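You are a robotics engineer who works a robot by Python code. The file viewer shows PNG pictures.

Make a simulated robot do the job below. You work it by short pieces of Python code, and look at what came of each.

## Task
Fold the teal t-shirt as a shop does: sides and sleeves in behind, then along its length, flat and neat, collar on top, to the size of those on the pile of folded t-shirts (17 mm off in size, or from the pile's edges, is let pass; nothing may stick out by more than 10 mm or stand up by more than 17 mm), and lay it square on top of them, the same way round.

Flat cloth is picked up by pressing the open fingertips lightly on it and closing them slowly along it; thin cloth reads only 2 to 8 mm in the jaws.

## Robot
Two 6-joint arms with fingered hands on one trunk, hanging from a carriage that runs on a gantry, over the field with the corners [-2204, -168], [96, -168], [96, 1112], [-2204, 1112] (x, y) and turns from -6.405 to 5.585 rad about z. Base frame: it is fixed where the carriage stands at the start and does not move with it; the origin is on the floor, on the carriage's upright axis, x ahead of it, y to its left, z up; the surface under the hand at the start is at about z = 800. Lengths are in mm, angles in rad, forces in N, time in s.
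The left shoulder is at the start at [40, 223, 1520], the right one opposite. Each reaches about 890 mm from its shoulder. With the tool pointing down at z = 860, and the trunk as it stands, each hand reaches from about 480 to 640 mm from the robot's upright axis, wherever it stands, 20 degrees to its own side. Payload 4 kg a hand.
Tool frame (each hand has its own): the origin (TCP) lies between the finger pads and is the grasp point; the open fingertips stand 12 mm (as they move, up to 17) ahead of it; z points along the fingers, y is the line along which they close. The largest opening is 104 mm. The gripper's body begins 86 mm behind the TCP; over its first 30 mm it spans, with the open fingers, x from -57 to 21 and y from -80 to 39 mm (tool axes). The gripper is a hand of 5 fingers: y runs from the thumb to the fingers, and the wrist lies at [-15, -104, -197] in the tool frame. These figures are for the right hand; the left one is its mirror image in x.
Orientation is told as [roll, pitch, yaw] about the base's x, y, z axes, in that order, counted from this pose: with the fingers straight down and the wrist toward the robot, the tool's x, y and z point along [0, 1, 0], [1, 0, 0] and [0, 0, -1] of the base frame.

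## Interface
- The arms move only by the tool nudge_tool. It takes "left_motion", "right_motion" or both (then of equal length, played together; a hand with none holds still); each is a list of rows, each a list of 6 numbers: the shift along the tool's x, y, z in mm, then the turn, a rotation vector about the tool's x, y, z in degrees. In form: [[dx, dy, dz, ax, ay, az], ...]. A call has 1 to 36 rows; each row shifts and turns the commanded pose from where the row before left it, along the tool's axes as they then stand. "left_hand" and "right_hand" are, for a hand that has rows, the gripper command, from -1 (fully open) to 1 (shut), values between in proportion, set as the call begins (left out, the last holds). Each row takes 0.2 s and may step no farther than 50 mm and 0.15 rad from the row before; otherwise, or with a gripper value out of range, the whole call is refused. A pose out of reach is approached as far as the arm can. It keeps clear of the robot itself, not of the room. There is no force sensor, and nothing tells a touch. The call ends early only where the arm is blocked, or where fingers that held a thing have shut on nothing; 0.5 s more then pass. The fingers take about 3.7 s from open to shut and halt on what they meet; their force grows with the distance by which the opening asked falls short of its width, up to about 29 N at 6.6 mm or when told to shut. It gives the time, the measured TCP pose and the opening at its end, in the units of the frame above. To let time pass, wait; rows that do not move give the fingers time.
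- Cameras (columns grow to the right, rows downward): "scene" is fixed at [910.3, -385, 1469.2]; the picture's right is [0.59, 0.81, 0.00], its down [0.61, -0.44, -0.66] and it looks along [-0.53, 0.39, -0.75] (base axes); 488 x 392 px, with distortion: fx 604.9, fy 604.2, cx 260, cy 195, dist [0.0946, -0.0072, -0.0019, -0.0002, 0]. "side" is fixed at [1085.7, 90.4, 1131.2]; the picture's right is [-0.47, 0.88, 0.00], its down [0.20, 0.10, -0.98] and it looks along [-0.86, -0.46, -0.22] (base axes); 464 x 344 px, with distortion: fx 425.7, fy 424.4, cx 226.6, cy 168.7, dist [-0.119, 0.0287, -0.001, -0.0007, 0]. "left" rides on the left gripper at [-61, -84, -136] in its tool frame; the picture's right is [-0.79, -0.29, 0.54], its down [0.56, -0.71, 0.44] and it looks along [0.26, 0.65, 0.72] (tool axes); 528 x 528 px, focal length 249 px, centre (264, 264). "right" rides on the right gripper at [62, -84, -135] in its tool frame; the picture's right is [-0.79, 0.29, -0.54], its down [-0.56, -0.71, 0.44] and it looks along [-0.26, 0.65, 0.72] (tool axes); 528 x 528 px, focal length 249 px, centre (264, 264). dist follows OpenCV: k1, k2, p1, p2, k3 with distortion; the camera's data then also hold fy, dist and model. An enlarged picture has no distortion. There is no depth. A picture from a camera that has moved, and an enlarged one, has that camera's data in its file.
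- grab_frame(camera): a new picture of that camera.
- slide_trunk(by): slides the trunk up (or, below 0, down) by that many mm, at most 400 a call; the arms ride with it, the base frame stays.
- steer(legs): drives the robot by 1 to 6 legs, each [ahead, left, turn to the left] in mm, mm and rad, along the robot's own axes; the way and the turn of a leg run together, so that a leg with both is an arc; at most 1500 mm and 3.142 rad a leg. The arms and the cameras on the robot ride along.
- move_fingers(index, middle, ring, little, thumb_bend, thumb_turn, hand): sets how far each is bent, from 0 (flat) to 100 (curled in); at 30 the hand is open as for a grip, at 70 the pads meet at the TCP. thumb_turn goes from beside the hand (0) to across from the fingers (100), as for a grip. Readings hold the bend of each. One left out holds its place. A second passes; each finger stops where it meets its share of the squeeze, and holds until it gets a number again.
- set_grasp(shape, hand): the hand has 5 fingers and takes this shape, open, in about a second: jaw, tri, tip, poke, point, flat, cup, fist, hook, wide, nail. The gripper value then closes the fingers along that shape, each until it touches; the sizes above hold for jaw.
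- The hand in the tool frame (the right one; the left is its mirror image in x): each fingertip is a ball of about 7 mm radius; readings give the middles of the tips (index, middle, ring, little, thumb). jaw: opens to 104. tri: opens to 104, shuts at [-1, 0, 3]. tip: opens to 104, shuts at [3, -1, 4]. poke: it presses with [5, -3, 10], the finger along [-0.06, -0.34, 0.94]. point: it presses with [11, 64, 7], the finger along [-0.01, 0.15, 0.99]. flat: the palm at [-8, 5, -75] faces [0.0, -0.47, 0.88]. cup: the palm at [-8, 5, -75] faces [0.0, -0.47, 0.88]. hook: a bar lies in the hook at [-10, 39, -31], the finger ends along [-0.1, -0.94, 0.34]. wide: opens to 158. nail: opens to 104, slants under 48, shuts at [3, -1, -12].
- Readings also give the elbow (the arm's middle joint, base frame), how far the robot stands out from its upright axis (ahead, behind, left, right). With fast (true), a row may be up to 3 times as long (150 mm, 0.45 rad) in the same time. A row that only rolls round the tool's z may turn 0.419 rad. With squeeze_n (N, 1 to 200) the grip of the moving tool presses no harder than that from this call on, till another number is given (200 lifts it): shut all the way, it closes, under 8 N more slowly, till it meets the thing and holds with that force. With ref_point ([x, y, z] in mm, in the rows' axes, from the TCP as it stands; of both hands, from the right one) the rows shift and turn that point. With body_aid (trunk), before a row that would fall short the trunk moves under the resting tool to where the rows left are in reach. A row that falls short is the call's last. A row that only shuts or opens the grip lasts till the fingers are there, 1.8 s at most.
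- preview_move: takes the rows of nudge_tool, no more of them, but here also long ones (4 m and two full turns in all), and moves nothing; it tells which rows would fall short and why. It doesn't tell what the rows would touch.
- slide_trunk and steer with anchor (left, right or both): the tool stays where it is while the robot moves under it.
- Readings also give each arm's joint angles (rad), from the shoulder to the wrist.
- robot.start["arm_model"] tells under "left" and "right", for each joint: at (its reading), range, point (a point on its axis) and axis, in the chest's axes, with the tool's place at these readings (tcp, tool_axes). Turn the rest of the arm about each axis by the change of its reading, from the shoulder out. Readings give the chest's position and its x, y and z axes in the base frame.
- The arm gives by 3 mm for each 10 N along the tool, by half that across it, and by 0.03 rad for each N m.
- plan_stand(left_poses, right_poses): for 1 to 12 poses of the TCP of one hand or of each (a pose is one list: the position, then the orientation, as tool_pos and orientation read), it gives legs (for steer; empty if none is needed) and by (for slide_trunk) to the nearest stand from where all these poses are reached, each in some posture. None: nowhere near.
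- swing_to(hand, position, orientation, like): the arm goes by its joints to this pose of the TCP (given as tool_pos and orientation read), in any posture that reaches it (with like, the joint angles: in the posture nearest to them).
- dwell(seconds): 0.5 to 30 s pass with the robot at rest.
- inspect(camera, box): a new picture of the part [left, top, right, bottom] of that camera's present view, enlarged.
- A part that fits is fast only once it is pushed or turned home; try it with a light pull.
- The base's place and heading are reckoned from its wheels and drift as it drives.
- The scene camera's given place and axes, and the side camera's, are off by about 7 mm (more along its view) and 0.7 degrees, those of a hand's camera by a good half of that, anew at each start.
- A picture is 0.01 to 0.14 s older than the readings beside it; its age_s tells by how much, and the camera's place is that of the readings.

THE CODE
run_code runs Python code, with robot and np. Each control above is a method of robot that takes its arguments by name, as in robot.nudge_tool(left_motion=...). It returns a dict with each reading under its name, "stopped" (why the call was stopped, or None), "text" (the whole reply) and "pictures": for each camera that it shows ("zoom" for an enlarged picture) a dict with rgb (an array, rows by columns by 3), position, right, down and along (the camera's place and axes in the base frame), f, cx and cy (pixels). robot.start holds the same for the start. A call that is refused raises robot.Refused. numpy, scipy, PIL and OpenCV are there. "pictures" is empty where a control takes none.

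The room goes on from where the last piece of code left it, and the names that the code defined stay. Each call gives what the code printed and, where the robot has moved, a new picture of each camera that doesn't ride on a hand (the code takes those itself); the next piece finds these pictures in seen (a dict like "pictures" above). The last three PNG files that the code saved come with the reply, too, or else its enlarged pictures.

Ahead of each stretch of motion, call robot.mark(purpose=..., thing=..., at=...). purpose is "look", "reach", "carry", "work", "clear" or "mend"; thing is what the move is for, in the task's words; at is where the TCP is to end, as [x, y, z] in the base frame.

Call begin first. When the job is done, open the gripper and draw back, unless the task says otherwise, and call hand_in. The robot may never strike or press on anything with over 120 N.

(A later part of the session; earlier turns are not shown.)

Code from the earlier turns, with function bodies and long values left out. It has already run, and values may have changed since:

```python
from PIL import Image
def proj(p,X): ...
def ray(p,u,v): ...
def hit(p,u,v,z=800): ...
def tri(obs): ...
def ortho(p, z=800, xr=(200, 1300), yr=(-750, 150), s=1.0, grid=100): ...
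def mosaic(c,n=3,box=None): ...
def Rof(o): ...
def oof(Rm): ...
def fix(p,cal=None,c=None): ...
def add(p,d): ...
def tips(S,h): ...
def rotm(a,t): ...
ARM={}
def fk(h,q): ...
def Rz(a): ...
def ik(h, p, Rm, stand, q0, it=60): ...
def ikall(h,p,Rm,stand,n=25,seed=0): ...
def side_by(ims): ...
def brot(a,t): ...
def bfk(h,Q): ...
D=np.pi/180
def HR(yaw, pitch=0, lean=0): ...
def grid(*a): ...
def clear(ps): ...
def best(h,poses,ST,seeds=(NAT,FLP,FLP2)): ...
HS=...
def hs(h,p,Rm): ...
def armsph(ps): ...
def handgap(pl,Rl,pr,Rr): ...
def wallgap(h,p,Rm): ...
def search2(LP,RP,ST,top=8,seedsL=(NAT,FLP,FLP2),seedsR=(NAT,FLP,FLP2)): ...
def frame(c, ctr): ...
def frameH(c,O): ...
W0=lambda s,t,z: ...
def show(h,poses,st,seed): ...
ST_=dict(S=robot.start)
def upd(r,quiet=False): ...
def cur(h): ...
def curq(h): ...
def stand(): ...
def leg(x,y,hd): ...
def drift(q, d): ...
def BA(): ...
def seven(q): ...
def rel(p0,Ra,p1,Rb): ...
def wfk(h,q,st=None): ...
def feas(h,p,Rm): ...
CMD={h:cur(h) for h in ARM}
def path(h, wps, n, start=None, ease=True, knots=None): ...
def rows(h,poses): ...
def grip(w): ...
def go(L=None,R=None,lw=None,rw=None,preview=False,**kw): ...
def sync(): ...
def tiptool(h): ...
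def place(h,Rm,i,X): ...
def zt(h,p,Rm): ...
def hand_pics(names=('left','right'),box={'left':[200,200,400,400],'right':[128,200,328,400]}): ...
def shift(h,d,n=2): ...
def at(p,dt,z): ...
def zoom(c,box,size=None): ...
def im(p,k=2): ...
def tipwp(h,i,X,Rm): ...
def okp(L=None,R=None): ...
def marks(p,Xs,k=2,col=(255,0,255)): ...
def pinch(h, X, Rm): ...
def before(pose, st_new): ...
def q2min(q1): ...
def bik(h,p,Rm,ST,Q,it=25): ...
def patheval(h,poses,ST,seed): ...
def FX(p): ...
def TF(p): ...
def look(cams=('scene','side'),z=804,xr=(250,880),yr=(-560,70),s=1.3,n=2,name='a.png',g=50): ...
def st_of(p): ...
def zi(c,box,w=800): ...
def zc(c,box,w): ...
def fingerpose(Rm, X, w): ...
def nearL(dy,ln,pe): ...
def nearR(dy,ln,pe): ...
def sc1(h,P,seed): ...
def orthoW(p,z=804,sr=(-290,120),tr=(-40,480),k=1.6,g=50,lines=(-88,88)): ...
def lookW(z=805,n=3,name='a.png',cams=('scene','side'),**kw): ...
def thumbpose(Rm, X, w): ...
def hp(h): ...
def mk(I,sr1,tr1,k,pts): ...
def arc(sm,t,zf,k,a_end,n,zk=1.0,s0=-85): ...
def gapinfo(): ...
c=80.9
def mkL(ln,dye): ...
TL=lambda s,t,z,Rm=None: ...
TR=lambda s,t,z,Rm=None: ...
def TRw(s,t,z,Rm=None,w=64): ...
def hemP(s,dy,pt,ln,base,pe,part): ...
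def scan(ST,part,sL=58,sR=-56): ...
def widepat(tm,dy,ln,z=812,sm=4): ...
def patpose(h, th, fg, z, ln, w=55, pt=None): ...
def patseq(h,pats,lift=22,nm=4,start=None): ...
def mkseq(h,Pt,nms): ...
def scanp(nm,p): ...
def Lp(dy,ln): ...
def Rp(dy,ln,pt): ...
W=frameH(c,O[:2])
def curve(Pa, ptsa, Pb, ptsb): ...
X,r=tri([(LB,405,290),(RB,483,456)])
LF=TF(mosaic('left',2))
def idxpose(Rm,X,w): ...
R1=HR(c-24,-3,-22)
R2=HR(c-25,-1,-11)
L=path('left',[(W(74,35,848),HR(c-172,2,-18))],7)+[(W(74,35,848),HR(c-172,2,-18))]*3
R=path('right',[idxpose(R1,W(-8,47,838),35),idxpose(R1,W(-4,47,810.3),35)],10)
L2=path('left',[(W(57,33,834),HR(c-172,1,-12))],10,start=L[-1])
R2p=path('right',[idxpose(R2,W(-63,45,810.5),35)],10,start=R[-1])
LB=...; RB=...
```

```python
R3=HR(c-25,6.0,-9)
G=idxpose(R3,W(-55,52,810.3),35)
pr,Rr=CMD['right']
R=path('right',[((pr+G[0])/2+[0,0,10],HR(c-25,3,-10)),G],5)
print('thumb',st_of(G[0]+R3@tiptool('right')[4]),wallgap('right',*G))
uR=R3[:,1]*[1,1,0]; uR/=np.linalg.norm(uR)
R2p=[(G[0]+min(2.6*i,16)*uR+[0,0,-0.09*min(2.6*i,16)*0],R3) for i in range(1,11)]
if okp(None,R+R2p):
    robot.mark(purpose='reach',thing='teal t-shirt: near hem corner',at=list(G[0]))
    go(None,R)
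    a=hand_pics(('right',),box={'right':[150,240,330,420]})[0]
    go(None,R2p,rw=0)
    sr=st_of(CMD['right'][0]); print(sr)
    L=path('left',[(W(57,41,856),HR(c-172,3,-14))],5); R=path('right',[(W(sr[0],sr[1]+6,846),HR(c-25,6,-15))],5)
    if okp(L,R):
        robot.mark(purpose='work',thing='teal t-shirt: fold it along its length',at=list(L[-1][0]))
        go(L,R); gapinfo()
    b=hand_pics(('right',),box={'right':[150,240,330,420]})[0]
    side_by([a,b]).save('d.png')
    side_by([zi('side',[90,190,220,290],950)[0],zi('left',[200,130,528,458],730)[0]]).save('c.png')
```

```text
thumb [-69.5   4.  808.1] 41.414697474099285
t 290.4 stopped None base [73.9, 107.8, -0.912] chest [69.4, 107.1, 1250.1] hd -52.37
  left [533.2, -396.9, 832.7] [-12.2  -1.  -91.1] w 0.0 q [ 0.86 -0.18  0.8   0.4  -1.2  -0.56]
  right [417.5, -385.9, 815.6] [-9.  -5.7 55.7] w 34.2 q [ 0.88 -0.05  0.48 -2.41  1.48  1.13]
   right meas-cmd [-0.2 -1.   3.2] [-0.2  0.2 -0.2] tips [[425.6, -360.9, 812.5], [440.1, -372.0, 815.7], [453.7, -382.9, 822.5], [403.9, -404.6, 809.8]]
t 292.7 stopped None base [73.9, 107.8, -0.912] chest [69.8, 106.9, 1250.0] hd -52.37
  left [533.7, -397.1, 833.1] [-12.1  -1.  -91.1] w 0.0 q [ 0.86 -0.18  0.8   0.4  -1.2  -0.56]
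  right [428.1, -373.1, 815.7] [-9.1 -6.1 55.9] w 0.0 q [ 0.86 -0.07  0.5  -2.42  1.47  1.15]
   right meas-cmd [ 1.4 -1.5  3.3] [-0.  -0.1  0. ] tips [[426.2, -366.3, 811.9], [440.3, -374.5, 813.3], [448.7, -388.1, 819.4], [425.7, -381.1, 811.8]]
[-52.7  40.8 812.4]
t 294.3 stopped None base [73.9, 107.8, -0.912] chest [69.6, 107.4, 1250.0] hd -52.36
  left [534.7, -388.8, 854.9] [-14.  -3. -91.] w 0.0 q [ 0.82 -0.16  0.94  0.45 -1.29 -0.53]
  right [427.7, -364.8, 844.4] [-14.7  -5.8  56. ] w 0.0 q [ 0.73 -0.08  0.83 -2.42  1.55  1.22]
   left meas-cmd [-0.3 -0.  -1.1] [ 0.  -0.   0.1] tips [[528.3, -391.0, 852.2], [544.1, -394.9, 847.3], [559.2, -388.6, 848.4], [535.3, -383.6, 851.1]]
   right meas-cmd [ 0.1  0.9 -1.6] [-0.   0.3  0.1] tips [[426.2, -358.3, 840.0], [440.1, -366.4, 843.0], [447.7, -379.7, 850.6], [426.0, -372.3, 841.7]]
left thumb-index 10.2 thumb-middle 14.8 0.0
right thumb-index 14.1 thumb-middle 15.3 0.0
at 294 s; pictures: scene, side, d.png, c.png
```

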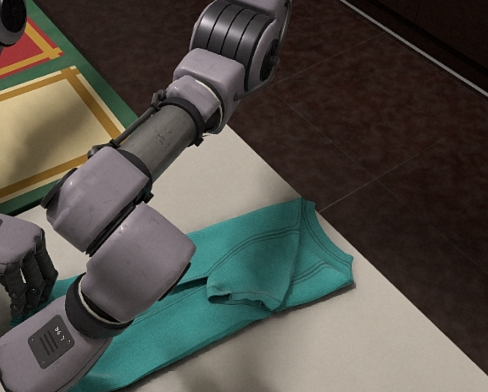

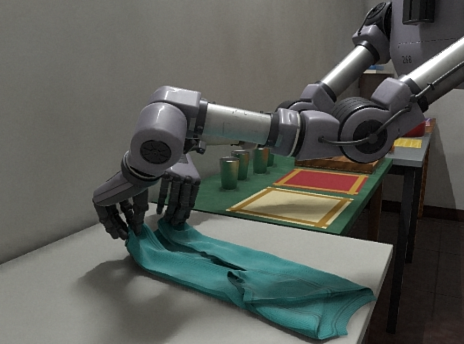

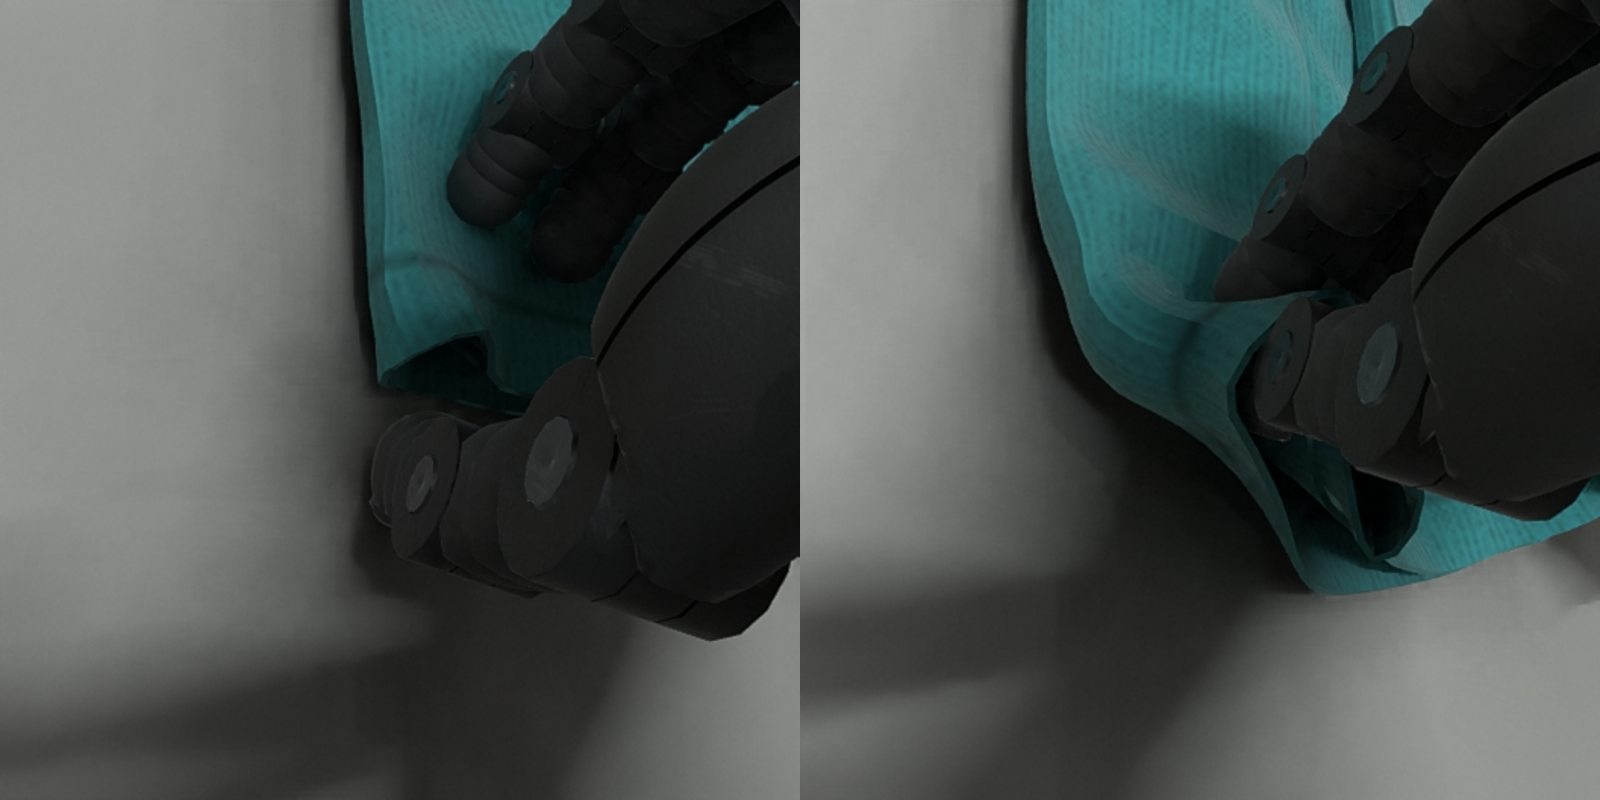

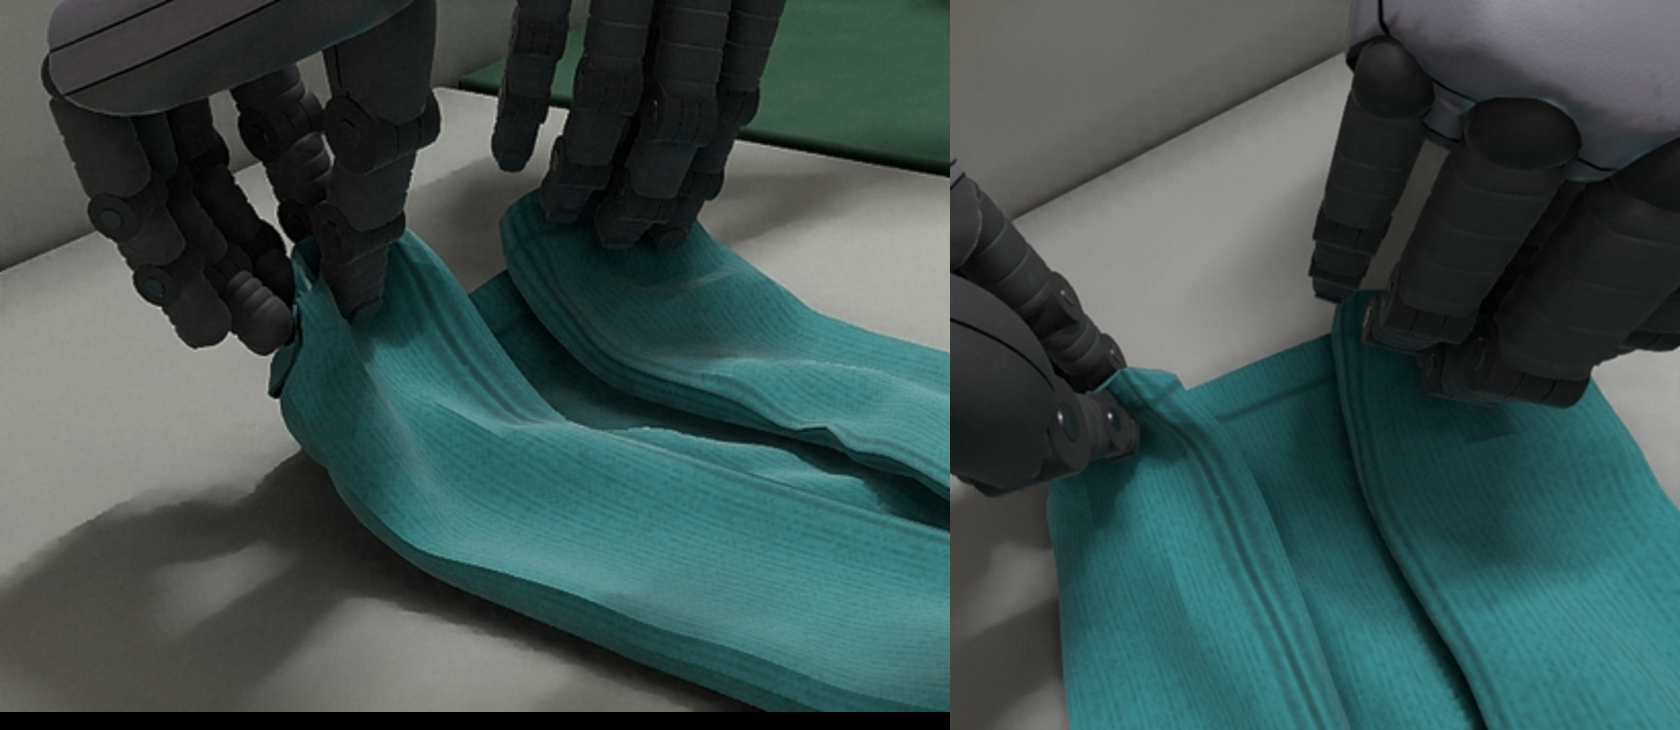

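```python
sl=st_of(CMD['left'][0]); sr=st_of(CMD['right'][0]); print(sl,sr)
RLa=HR(c-172,10,-17); RRa=HR(c-24,2,-24)
L=path('left',[(W(57,68,905),HR(c-172,6,-16)),(W(57,116,952),RLa)],11); R=path('right',[(W(-54,69,903),HR(c-25,4,-20)),(W(-54,117,951),RRa)],11)
print(okp(L,R), min(handgap(*a,*b) for a,b in zip(L,R)))
s0=stand()
for dx,dy,th in ((20,205,1.6),(20,225,1.6),(20,190,1.6)):
    S2=s0+[dx,dy,th*D,0]
    aft=lambda P:(Rz(th*D)@(P[0]-[s0[0],s0[1],0])+[S2[0],S2[1],0],Rz(th*D)@P[1])
    a,b=aft(L[-1]),aft(R[-1]); print(st_of(a[0]),st_of(b[0]))
    qa=patheval('left',L,np.array([s0]),curq('left'))['Q'][-1,0]; qb=patheval('right',R,np.array([s0]),curq('right'))['Q'][-1,0]
    for pe in (10,25):
        eL=patheval('left',[a,(W(60,375,890),HR(c-172,pe,-16)),(W(60,388,832),HR(c-172,pe,-14))],np.array([S2]),qa)
        eR=patheval('right',[b,(W(-51,375,890),HR(c-24,5-pe/2,-24)),(W(-51,388,832),HR(c-24,5-pe/2,-22))],np.array([S2]),qb)
        print('  ',pe,eL['score'],eL['Q'][-1].round(2),eR['score'],eR['Q'][-1].round(2),round(handgap(W(60,388,832),HR(c-172,pe,-14),W(-51,388,832),HR(c-24,5-pe/2,-22))))
```

```text
[ 57.  41. 856.] [-52.7  46.8 846. ]
True 39.335699163176045
[ 53.6 336.7 952. ] [-57.3 334.6 951. ]
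   10 [1.864] [[ 0.46  0.06  1.47  0.74 -1.4  -0.58]] [-0.812] [[ 0.39 -0.34  1.33 -2.74  1.53  1.26]] 44
   25 [1.864] [[ 0.35  0.15  1.52  1.04 -1.18 -0.73]] [-1.] [[ 0.37 -0.4   1.38 -2.86  1.56  1.24]] 43
[ 50.5 356.5 952. ] [-60.5 354.4 951. ]
   10 [1.864] [[ 0.51  0.03  1.39  0.71 -1.38 -0.6 ]] [-0.216] [[ 0.43 -0.29  1.27 -2.7   1.52  1.26]] 44
   25 [1.864] [[ 0.4   0.12  1.45  1.01 -1.18 -0.74]] [-1.] [[ 0.42 -0.35  1.33 -2.86  1.55  1.25]] 43
[ 56.  321.9 952. ] [-55.  319.8 951. ]
   10 [1.864] [[ 0.43  0.09  1.52  0.77 -1.41 -0.57]] [-1.279] [[ 0.35 -0.37  1.37 -2.78  1.54  1.25]] 44
   25 [1.864] [[ 0.32  0.18  1.56  1.06 -1.18 -0.71]] [-1.] [[ 0.34 -0.4   1.42 -2.86  1.56  1.23]] 43
at 294 s; pictures: scene, side
```

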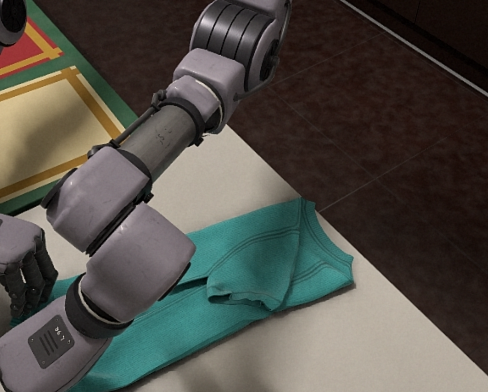

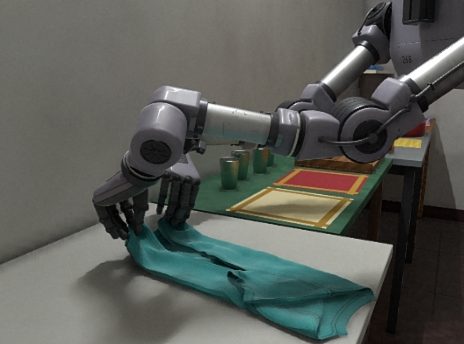

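```python
RLa=HR(c-174,8,-17); RRa=HR(c-26,4,-24)
L=path('left',[(W(57,58,893),HR(c-172,6,-16)),(W(57,88,925),RLa)],8); R=path('right',[(W(-54,62,890),HR(c-25,5,-20)),(W(-54,93,924),RRa)],8)
print(okp(L,R), min(handgap(*a,*b) for a,b in zip(L,R)))
for dx,dy,th in ((20,245,2.9),(20,255,3.3)):
    S2=s0+[dx,dy,th*D,0]
    aft=lambda P:(Rz(th*D)@(P[0]-[s0[0],s0[1],0])+[S2[0],S2[1],0],Rz(th*D)@P[1])
    a,b=aft(L[-1]),aft(R[-1]); print(st_of(a[0]),st_of(b[0]))
    qa=patheval('left',L,np.array([s0]),curq('left'))['Q'][-1,0]; qb=patheval('right',R,np.array([s0]),curq('right'))['Q'][-1,0]
    for pe,pr_,lr in ((15,4,-24),(15,10,-24),(15,4,-16),(15,-5,-28)):
        eL=patheval('left',[a,(W(60,380,890),HR(c-172,pe,-16)),(W(60,388,832),HR(c-172,pe,-14))],np.array([S2]),qa)
        eR=patheval('right',[b,(W(-51,380,890),HR(c-22,pr_,lr)),(W(-51,388,832),HR(c-22,pr_,lr))],np.array([S2]),qb)
        print('  ',pe,pr_,lr,eL['score'],eL['Q'][-1].round(2),eR['score'],eR['Q'][-1].round(2))
```

```text
True 39.443248196725804
[ 56.  360.8 925. ] [-55.1 360.2 924. ]
   15 4 -24 [1.63] [[ 0.54  0.    1.31  0.76 -1.3  -0.67]] [0.806] [[ 0.47 -0.21  1.21 -2.53  1.49  1.21]]
   15 10 -24 [1.63] [[ 0.54  0.    1.31  0.76 -1.3  -0.67]] [1.135] [[ 0.47 -0.17  1.14 -2.4   1.47  1.19]]
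   15 4 -16 [1.63] [[ 0.54  0.    1.31  0.76 -1.3  -0.67]] [0.973] [[ 0.56 -0.2   1.08 -2.56  1.56  1.29]]
   15 -5 -28 [1.63] [[ 0.54  0.    1.31  0.76 -1.3  -0.67]] [-0.003] [[ 0.41 -0.26  1.33 -2.72  1.48  1.16]]
[ 56.8 374.5 925. ] [-54.3 373.1 924. ]
   15 4 -24 [1.63] [[ 0.57 -0.02  1.26  0.75 -1.28 -0.69]] [1.094] [[ 0.49 -0.18  1.18 -2.51  1.48  1.2 ]]
   15 10 -24 [1.63] [[ 0.57 -0.02  1.26  0.75 -1.28 -0.69]] [1.141] [[ 0.49 -0.15  1.12 -2.38  1.46  1.18]]
   15 4 -16 [1.63] [[ 0.57 -0.02  1.26  0.75 -1.28 -0.69]] [1.092] [[ 0.58 -0.18  1.06 -2.54  1.55  1.28]]
   15 -5 -28 [1.63] [[ 0.57 -0.02  1.26  0.75 -1.28 -0.69]] [0.345] [[ 0.43 -0.24  1.31 -2.7   1.48  1.16]]
at 294 s; pictures: scene, side
```

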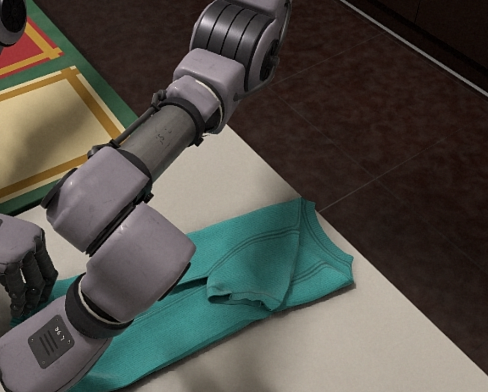

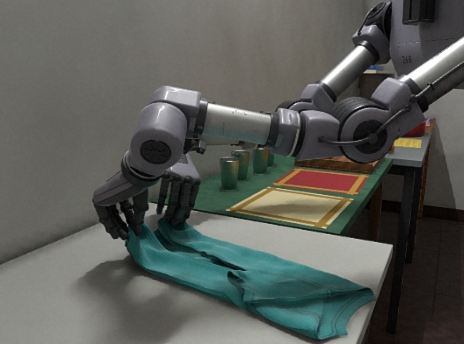

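```python
for th in (3,5,7,9):
    d_=th*D*111/2*0.5
    L=path('left',[(W(57,60,893),HR(c-172,6,-16)),(W(57,93-d_,926),HR(c-172-th/2,8,-17))],8); R=path('right',[(W(-54,64,890),HR(c-25,5,-20)),(W(-54,96+d_,925),HR(c-24-th/2,5,-24))],8)
    mid=(L[-1][0]+R[-1][0])/2; tgt=W(3,315,mid[2])
    cxy=tgt-Rz(th*D)@(mid-[s0[0],s0[1],0]); S2=np.array([cxy[0],cxy[1],s0[2]+th*D,s0[3]])
    aft=lambda P:(Rz(th*D)@(P[0]-[s0[0],s0[1],0])+[S2[0],S2[1],0],Rz(th*D)@P[1])
    a,b=aft(L[-1]),aft(R[-1]); print(th,S2/[1,1,D,1],st_of(a[0]),st_of(b[0]))
    qa=patheval('left',L,np.array([s0]),curq('left'))['Q'][-1,0]; qb=patheval('right',R,np.array([s0]),curq('right'))['Q'][-1,0]
    for pe,pr_,lr in ((15,4,-24),(15,10,-20),(15,14,-16)):
        eL=patheval('left',[a,(W(60,360,880),HR(c-172,pe,-16)),(W(60,388,832),HR(c-172,pe,-14))],np.array([S2]),qa)
        eR=patheval('right',[b,(W(-51,360,880),HR(c-20,pr_,lr)),(W(-51,388,832),HR(c-20,pr_,lr))],np.array([S2]),qb)
        print('  ',pe,pr_,lr,eL['score'],eL['Q'][-1].round(2),eR['score'],eR['Q'][-1].round(2))
```

```text
3 [  83.786  302.359  -49.361 1250.   ] [ 58.6 315.  926. ] [-52.6 315.  925. ]
   15 4 -24 [1.647] [[ 0.43  0.09  1.48  0.84 -1.34 -0.64]] [-0.468] [[ 0.38 -0.3   1.31 -2.62  1.52  1.2 ]]
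   15 10 -20 [1.647] [[ 0.43  0.09  1.48  0.84 -1.34 -0.64]] [0.148] [[ 0.44 -0.26  1.19 -2.5   1.54  1.24]]
   15 14 -16 [1.647] [[ 0.43  0.09  1.48  0.84 -1.34 -0.64]] [0.583] [[ 0.49 -0.24  1.09 -2.42  1.56  1.26]]
5 [  69.675  286.708  -47.361 1250.   ] [ 58.6 315.9 926. ] [-52.6 314.1 925. ]
   15 4 -24 [1.656] [[ 0.46  0.1   1.44  0.87 -1.36 -0.67]] [-0.626] [[ 0.37 -0.31  1.32 -2.64  1.5   1.23]]
   15 10 -20 [1.656] [[ 0.46  0.1   1.44  0.87 -1.36 -0.67]] [0.002] [[ 0.42 -0.27  1.21 -2.51  1.51  1.26]]
   15 14 -16 [1.656] [[ 0.46  0.1   1.44  0.87 -1.36 -0.67]] [0.45] [[ 0.47 -0.24  1.11 -2.43  1.53  1.29]]
7 [  56.118  270.575  -45.361 1250.   ] [ 58.7 316.9 926. ] [-52.7 313.1 925. ]
   15 4 -24 [1.666] [[ 0.49  0.1   1.4   0.89 -1.38 -0.71]] [-0.784] [[ 0.36 -0.32  1.33 -2.66  1.48  1.25]]
   15 10 -20 [1.666] [[ 0.49  0.1   1.4   0.89 -1.38 -0.71]] [-0.146] [[ 0.41 -0.28  1.23 -2.53  1.49  1.29]]
   15 14 -16 [1.666] [[ 0.49  0.1   1.4   0.89 -1.38 -0.71]] [0.316] [[ 0.46 -0.25  1.13 -2.44  1.51  1.32]]
9 [  43.133  253.978  -43.361 1250.   ] [ 58.7 317.9 926. ] [-52.7 312.1 925. ]
   15 4 -24 [1.674] [[ 0.52  0.1   1.35  0.91 -1.39 -0.75]] [-0.944] [[ 0.35 -0.33  1.34 -2.68  1.46  1.28]]
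   15 10 -20 [1.674] [[ 0.52  0.1   1.35  0.91 -1.39 -0.75]] [-0.295] [[ 0.4  -0.29  1.24 -2.54  1.47  1.31]]
   15 14 -16 [1.674] [[ 0.52  0.1   1.35  0.91 -1.39 -0.75]] [0.18] [[ 0.45 -0.26  1.15 -2.46  1.48  1.34]]
at 294 s; pictures: none, as the robot has not moved
```

```python
th=2.2; d_=1.0
L=path('left',[(W(57,60,893),HR(c-172,6,-16)),(W(57,94-d_,927),HR(c-173,8,-17))],8); R=path('right',[(W(-54,64,890),HR(c-25,5,-20)),(W(-54,96+d_,925),HR(c-24,6,-22))],8)
mid=(L[-1][0]+R[-1][0])/2; tgt=W(4,313,mid[2])
cxy=tgt-Rz(th*D)@(mid-[s0[0],s0[1],0]); print(cxy)
if okp(L,R):
    robot.mark(purpose='work',thing='teal t-shirt: fold it along its length',at=list(W(58,386,832)))
    go(L,R); gapinfo()
    a=zi('side',[90,150,390,344],1100)[0]
    S_=ST_['S']
    ok=all(np.linalg.norm(tiptool(h)[4]-tiptool(h)[1])>12.8 for h in ARM)
    side_by([a,zi('right',[100,200,380,480],700)[0]]).save('c.png')
```

```text
[ 90.193 305.85    0.   ]
t 296.6 stopped None base [73.9, 107.8, -0.912] chest [69.7, 107.3, 1250.0] hd -52.37
  left [543.2, -337.5, 926.0] [-16.9  -7.9 -91.9] w 0.0 q [ 0.7  -0.07  1.38  0.6  -1.54 -0.43]
  right [435.0, -315.5, 923.0] [-21.9  -6.3  56.7] w 0.0 q [ 0.6  -0.17  1.29 -2.45  1.69  1.37]
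   left meas-cmd [-0.  -0.1 -1. ] [ 0.1 -0.1  0.2] tips [[536.6, -339.8, 923.8], [552.0, -344.4, 918.4], [567.3, -338.4, 918.2], [543.6, -332.6, 921.8]]
   right meas-cmd [ 0.7  0.4 -2. ] [ 0.3 -0.1 -0.2] tips [[434.0, -309.2, 918.1], [447.4, -317.2, 923.1], [454.2, -329.9, 932.2], [433.6, -323.2, 920.6]]
left thumb-index 10.2 thumb-middle 14.8 0.0
right thumb-index 14.1 thumb-middle 15.3 0.0
at 297 s; pictures: scene, side, c.png
```

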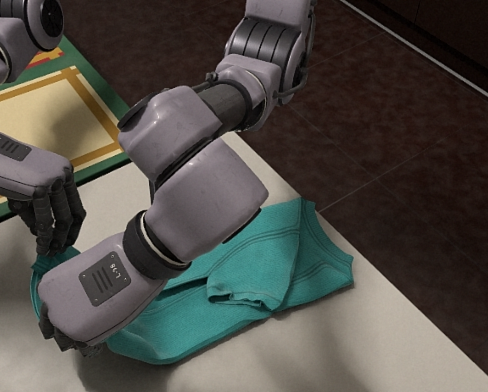

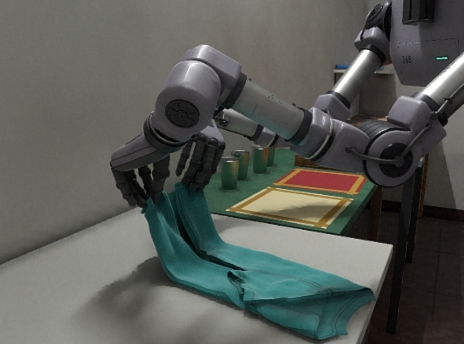

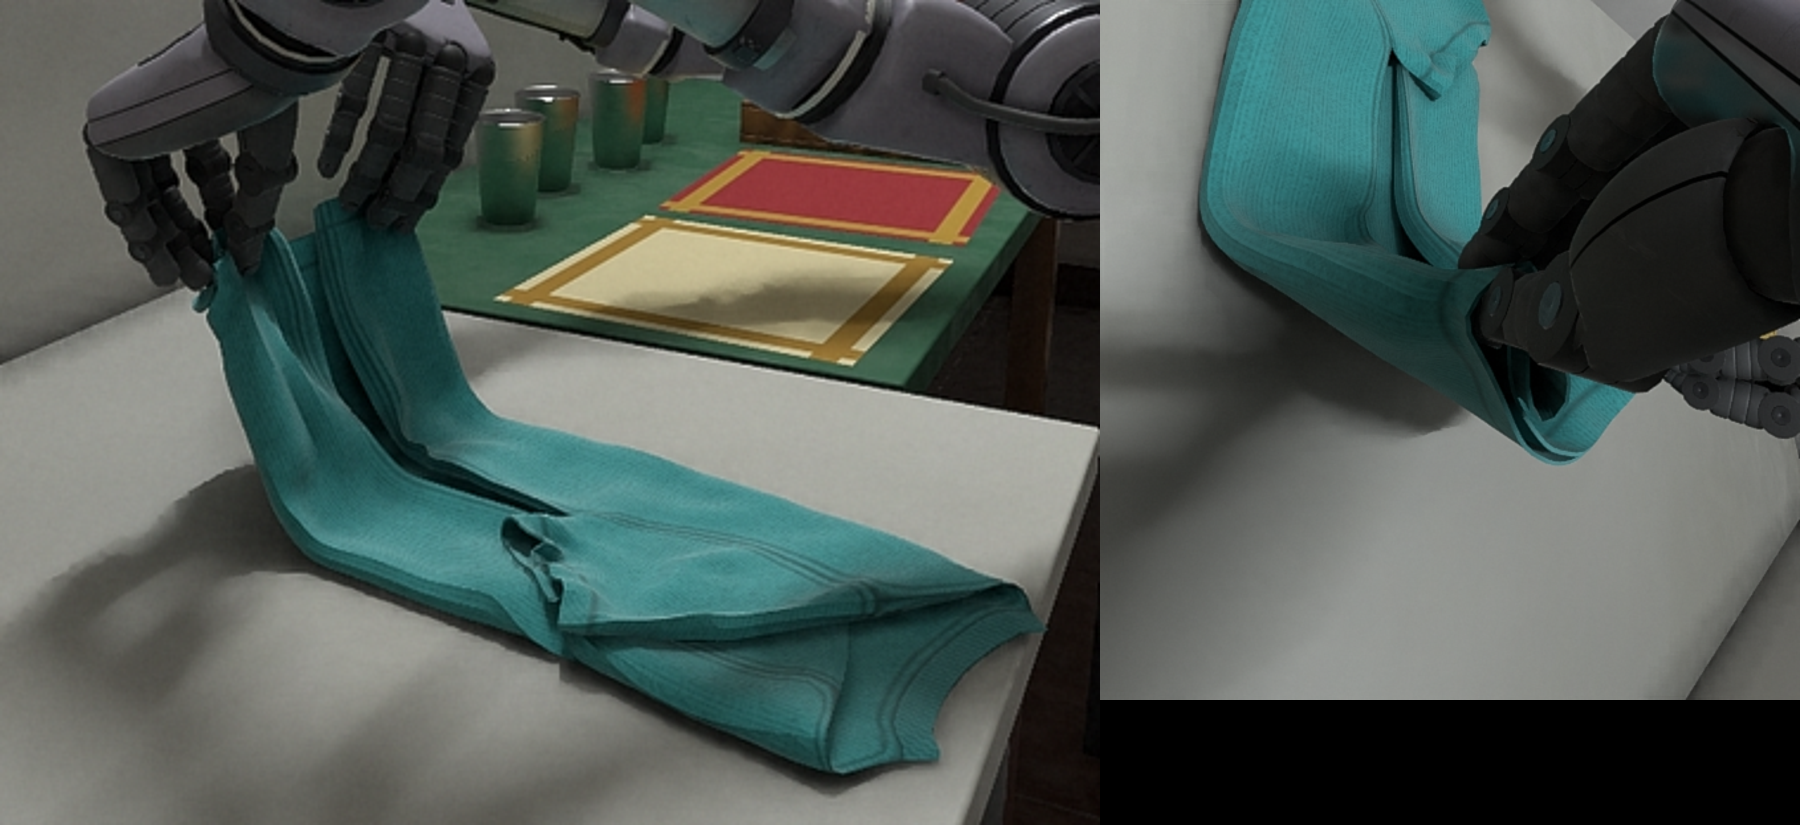

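```python
pre={h:cur(h) for h in ARM}; cmd_pre=dict(CMD); s0=stand()
r=upd(robot.steer(legs=[leg(cxy[0],cxy[1],s0[2]/D+th)])); sync(); gapinfo()
print([st_of(cur(h)[0]) for h in ARM])
Ms=lookW(z=808)
Image.fromarray(Ms['side']['rgb']).crop((450,400,1350,1032)).save('c.png')
side_by(hand_pics(box={'left':[160,100,528,468],'right':[60,160,428,528]})).save('d.png')
```

```text
t 298.6 stopped None base [88.8, 304.0, -0.874] chest [90.9, 304.4, 1250.0] hd -50.12
  left [581.3, -121.2, 925.6] [-16.9  -7.9 -89.7] w 0.0 q [ 0.7  -0.07  1.38  0.6  -1.54 -0.43]
  right [472.1, -103.8, 923.0] [-22.   -6.1  59. ] w 0.0 q [ 0.6  -0.17  1.29 -2.45  1.69  1.37]
left thumb-index 10.2 thumb-middle 14.8 0.0
right thumb-index 14.1 thumb-middle 15.3 0.0
[array([ 60.4, 312.5, 925.6]), array([-50.2, 312.4, 923. ])]
at 299 s; pictures: scene, side, a.png, c.png, d.png
```

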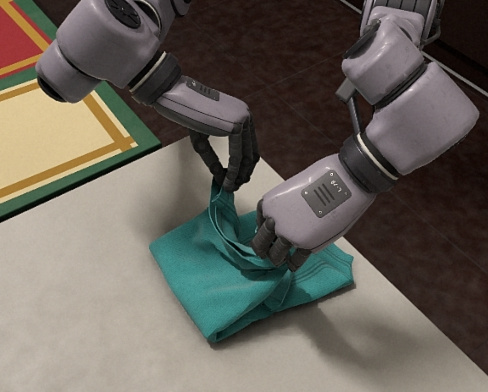

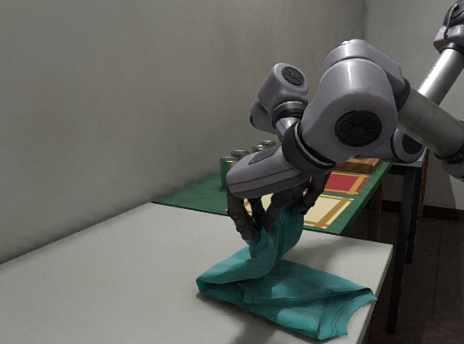

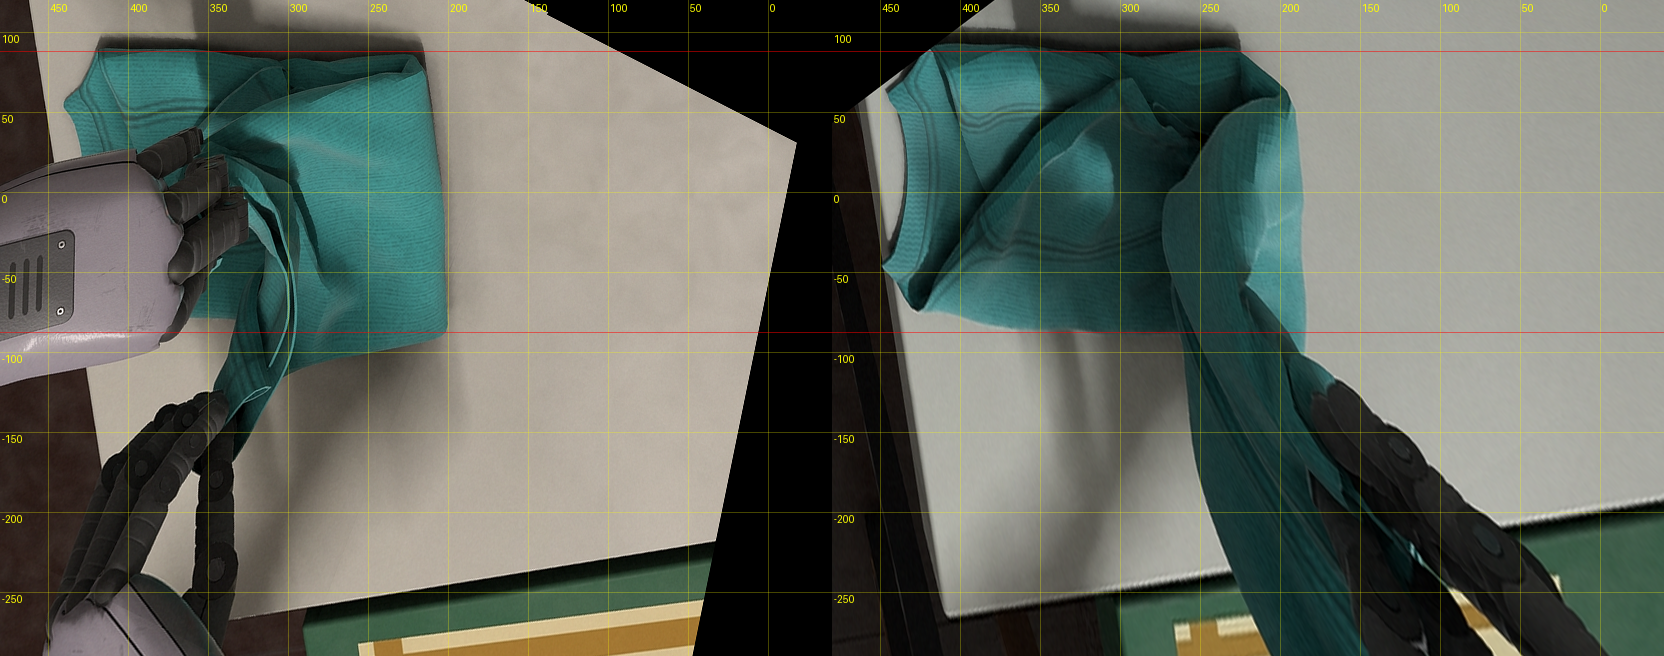

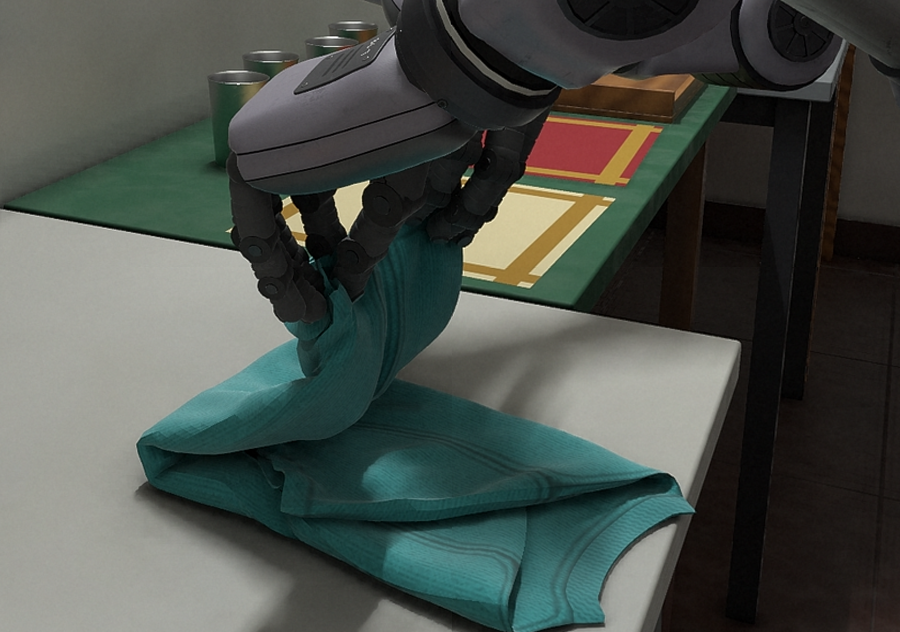

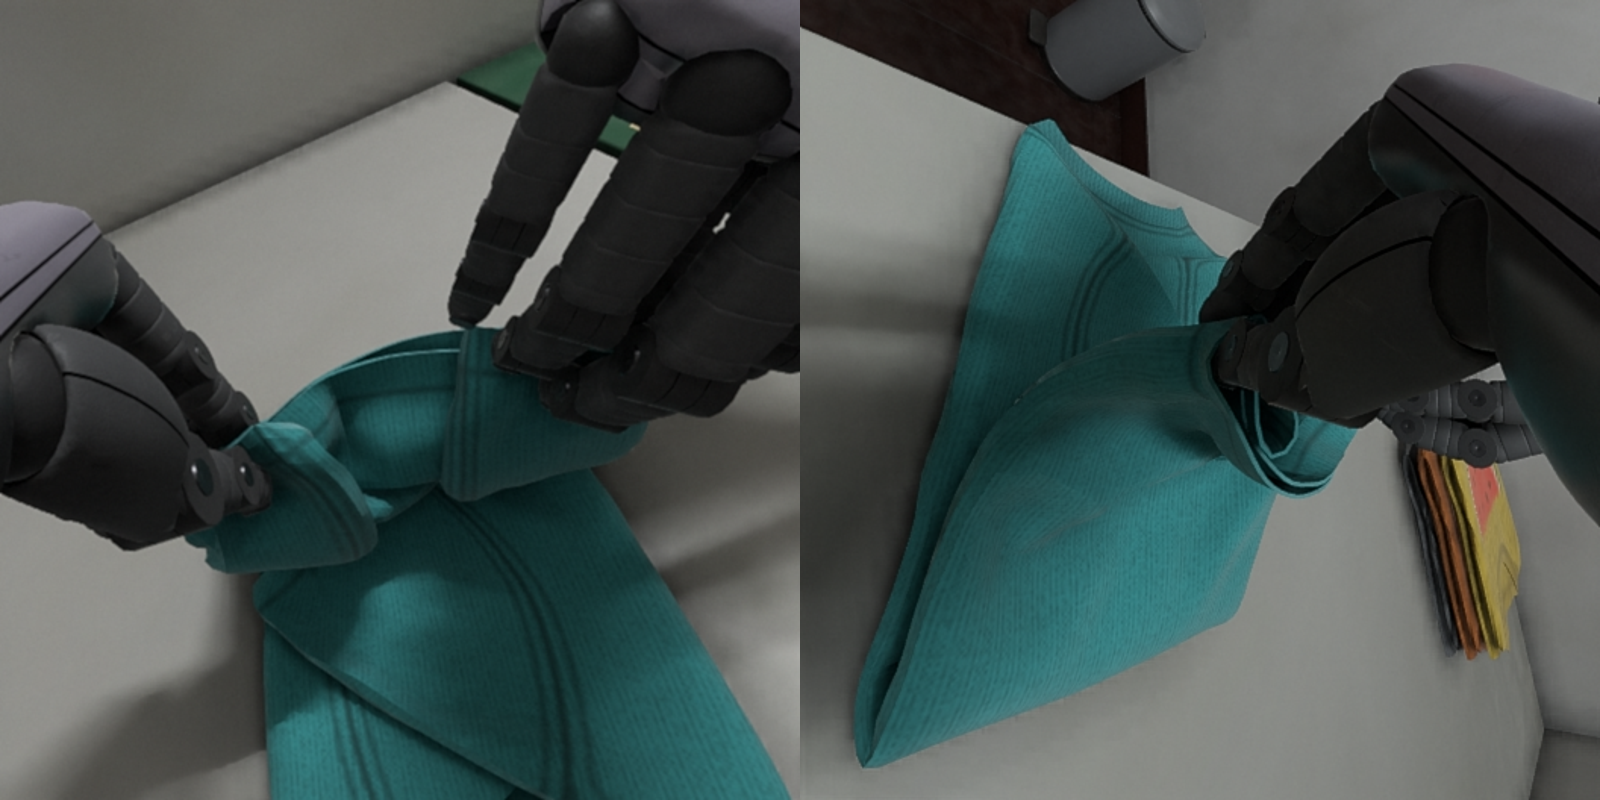

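```python
print(W(0,0,0),W(1,0,0)-W(0,0,0),W(0,1,0)-W(0,0,0))
S=ST_['S']
for h in ARM: print(h,tips(S,h).round(1).tolist())
gapinfo()
ps=zoom('scene',[0,0,488,392]) if False else None
a=robot.grab_frame(camera='scene')['pictures']['scene']['rgb']; b=robot.grab_frame(camera='side')['pictures']['side']['rgb']
side_by([Image.fromarray(a).resize((976,784),Image.BICUBIC),Image.fromarray(b).resize((928,688),Image.BICUBIC)]).save('a.png')
pl=hp('left'); pr=hp('right')
side_by([Image.fromarray(pl['rgb']).resize((900,900),Image.BICUBIC),Image.fromarray(pr['rgb']).resize((900,900),Image.BICUBIC)]).save('b.png')
```

```text
[ 472.255 -420.24     0.   ] [ 0.987 -0.158  0.   ] [0.158 0.987 0.   ]
left [[574.8, -123.8, 923.4], [590.4, -127.8, 918.0], [605.4, -121.2, 917.8], [625.7, -122.4, 925.0], [581.6, -116.3, 921.4]]
right [[470.8, -97.6, 918.1], [484.6, -105.0, 923.1], [491.9, -117.4, 932.2], [501.3, -123.4, 950.2], [471.0, -111.5, 920.6]]
left thumb-index 10.2 thumb-middle 14.8 0.0
right thumb-index 14.1 thumb-middle 15.3 0.0
at 299 s; pictures: a.png, b.png
```

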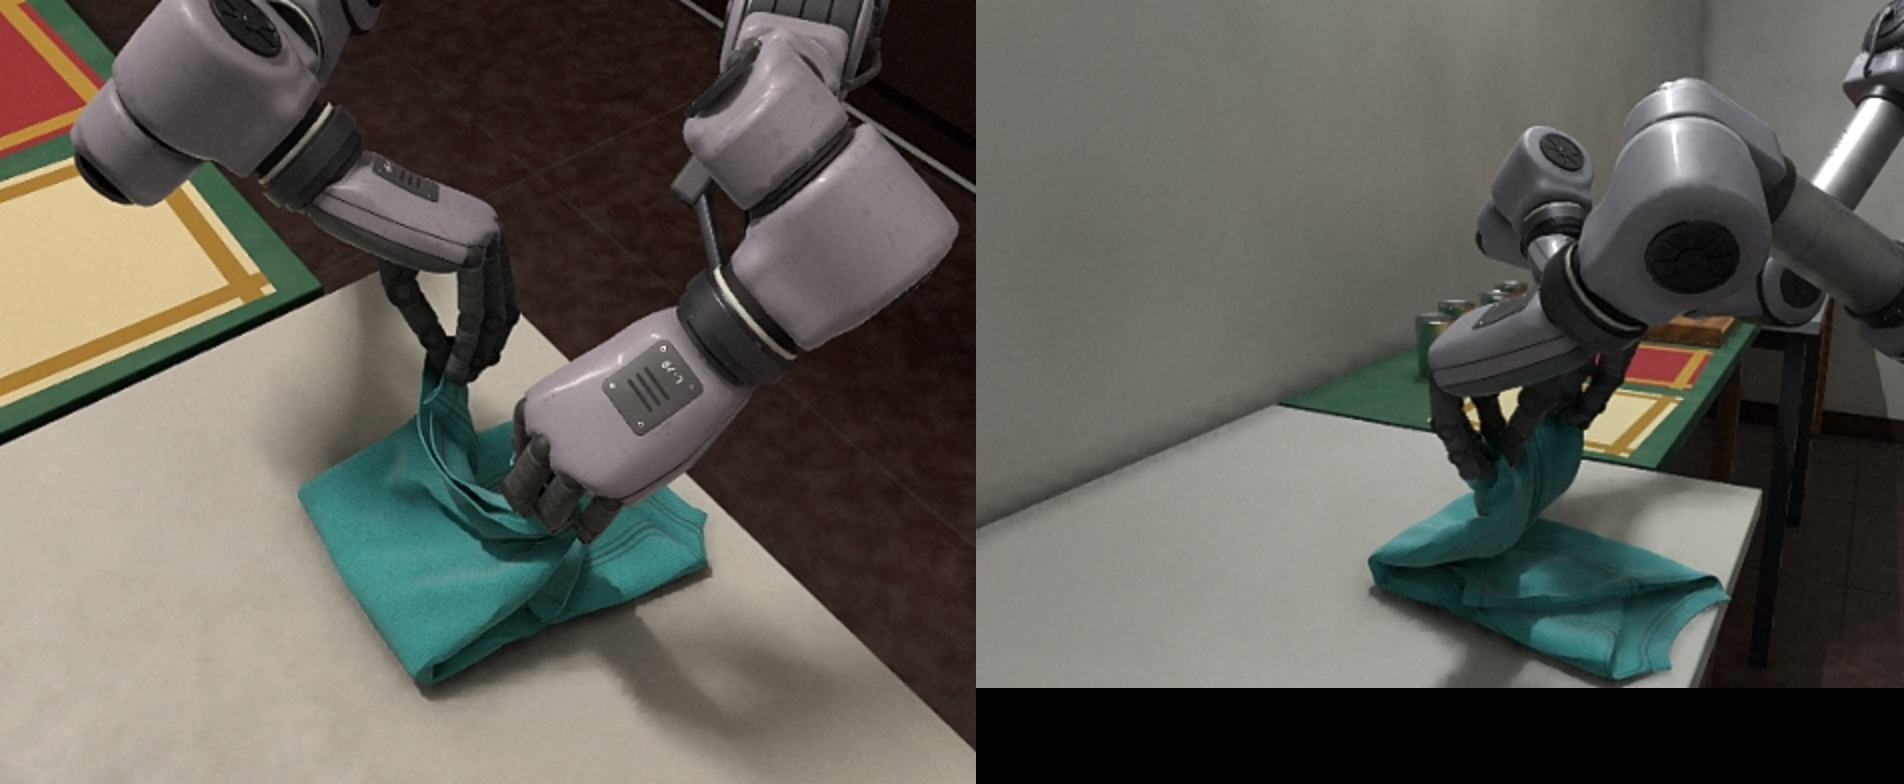

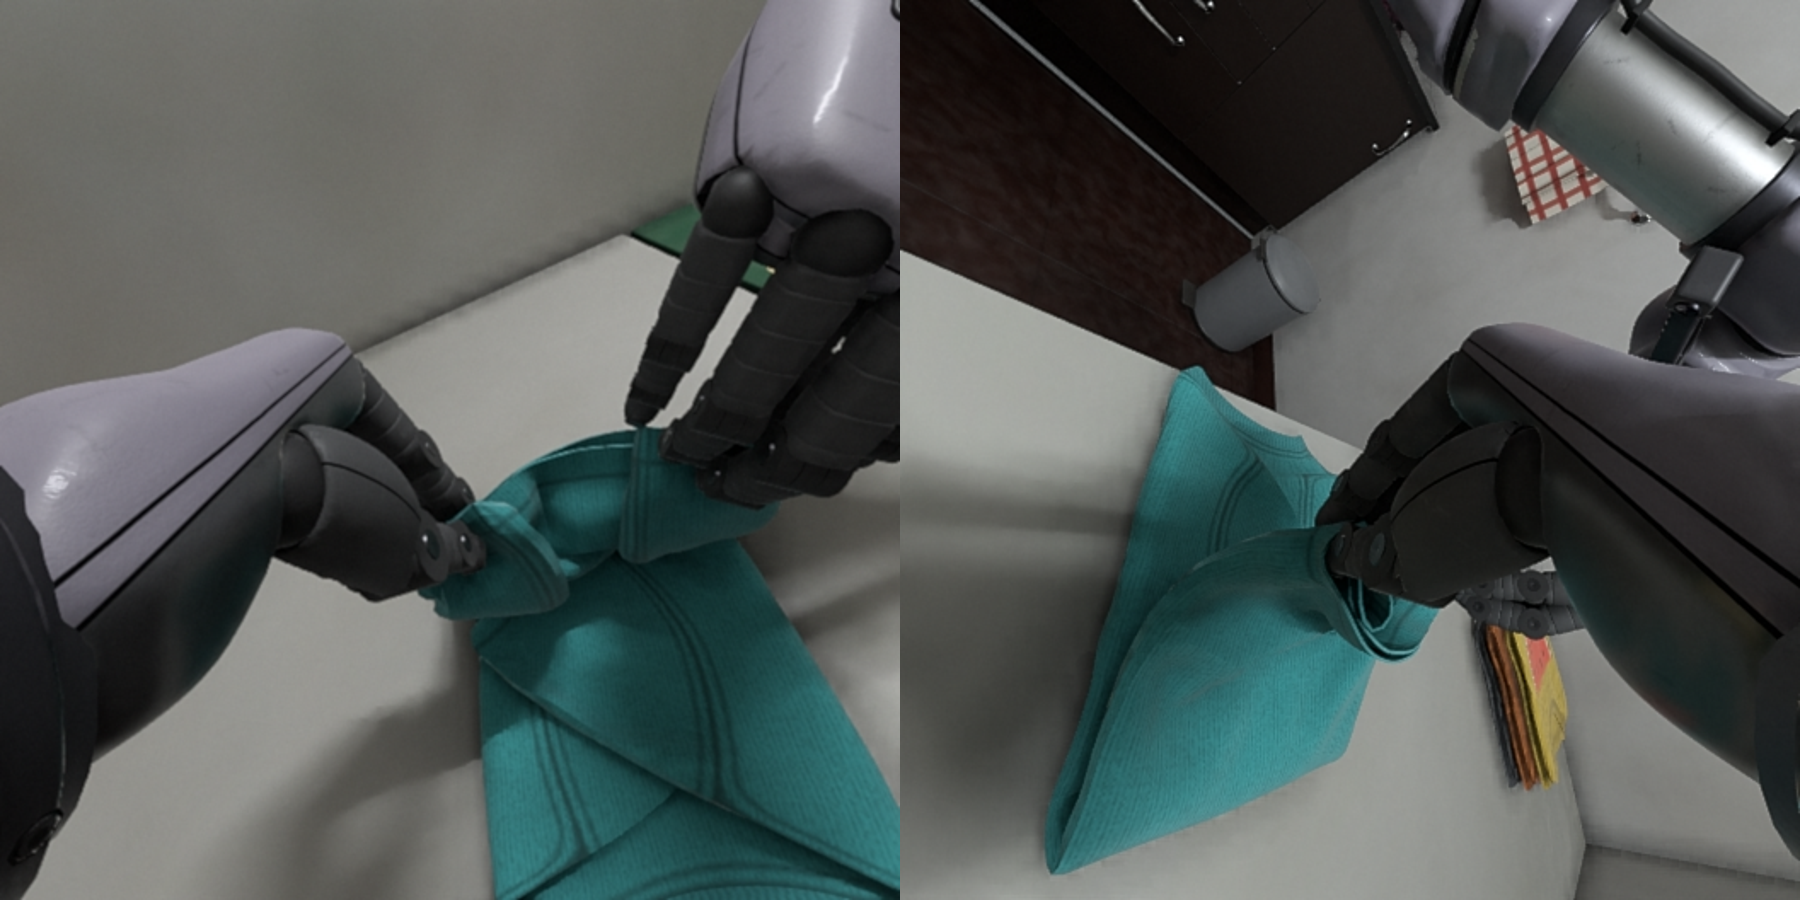

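```python
Ms={c_:mosaic(c_,3) for c_ in ('scene','side')}
Ml=mosaic('left',2); Mr=mosaic('right',2)
kw=dict(sr=(-130,130),tr=(170,480),k=2.6,g=20,lines=())
A=side_by([orthoW(TF(Ms['scene']),806,**kw),orthoW(TF(Ms['side']),806,**kw)])
B=side_by([orthoW(TF(Ml),806,**kw),orthoW(TF(Mr),806,**kw)])
A.save('a.png');B.save('b.png')
```

```text
at 299 s; pictures: a.png, b.png
```

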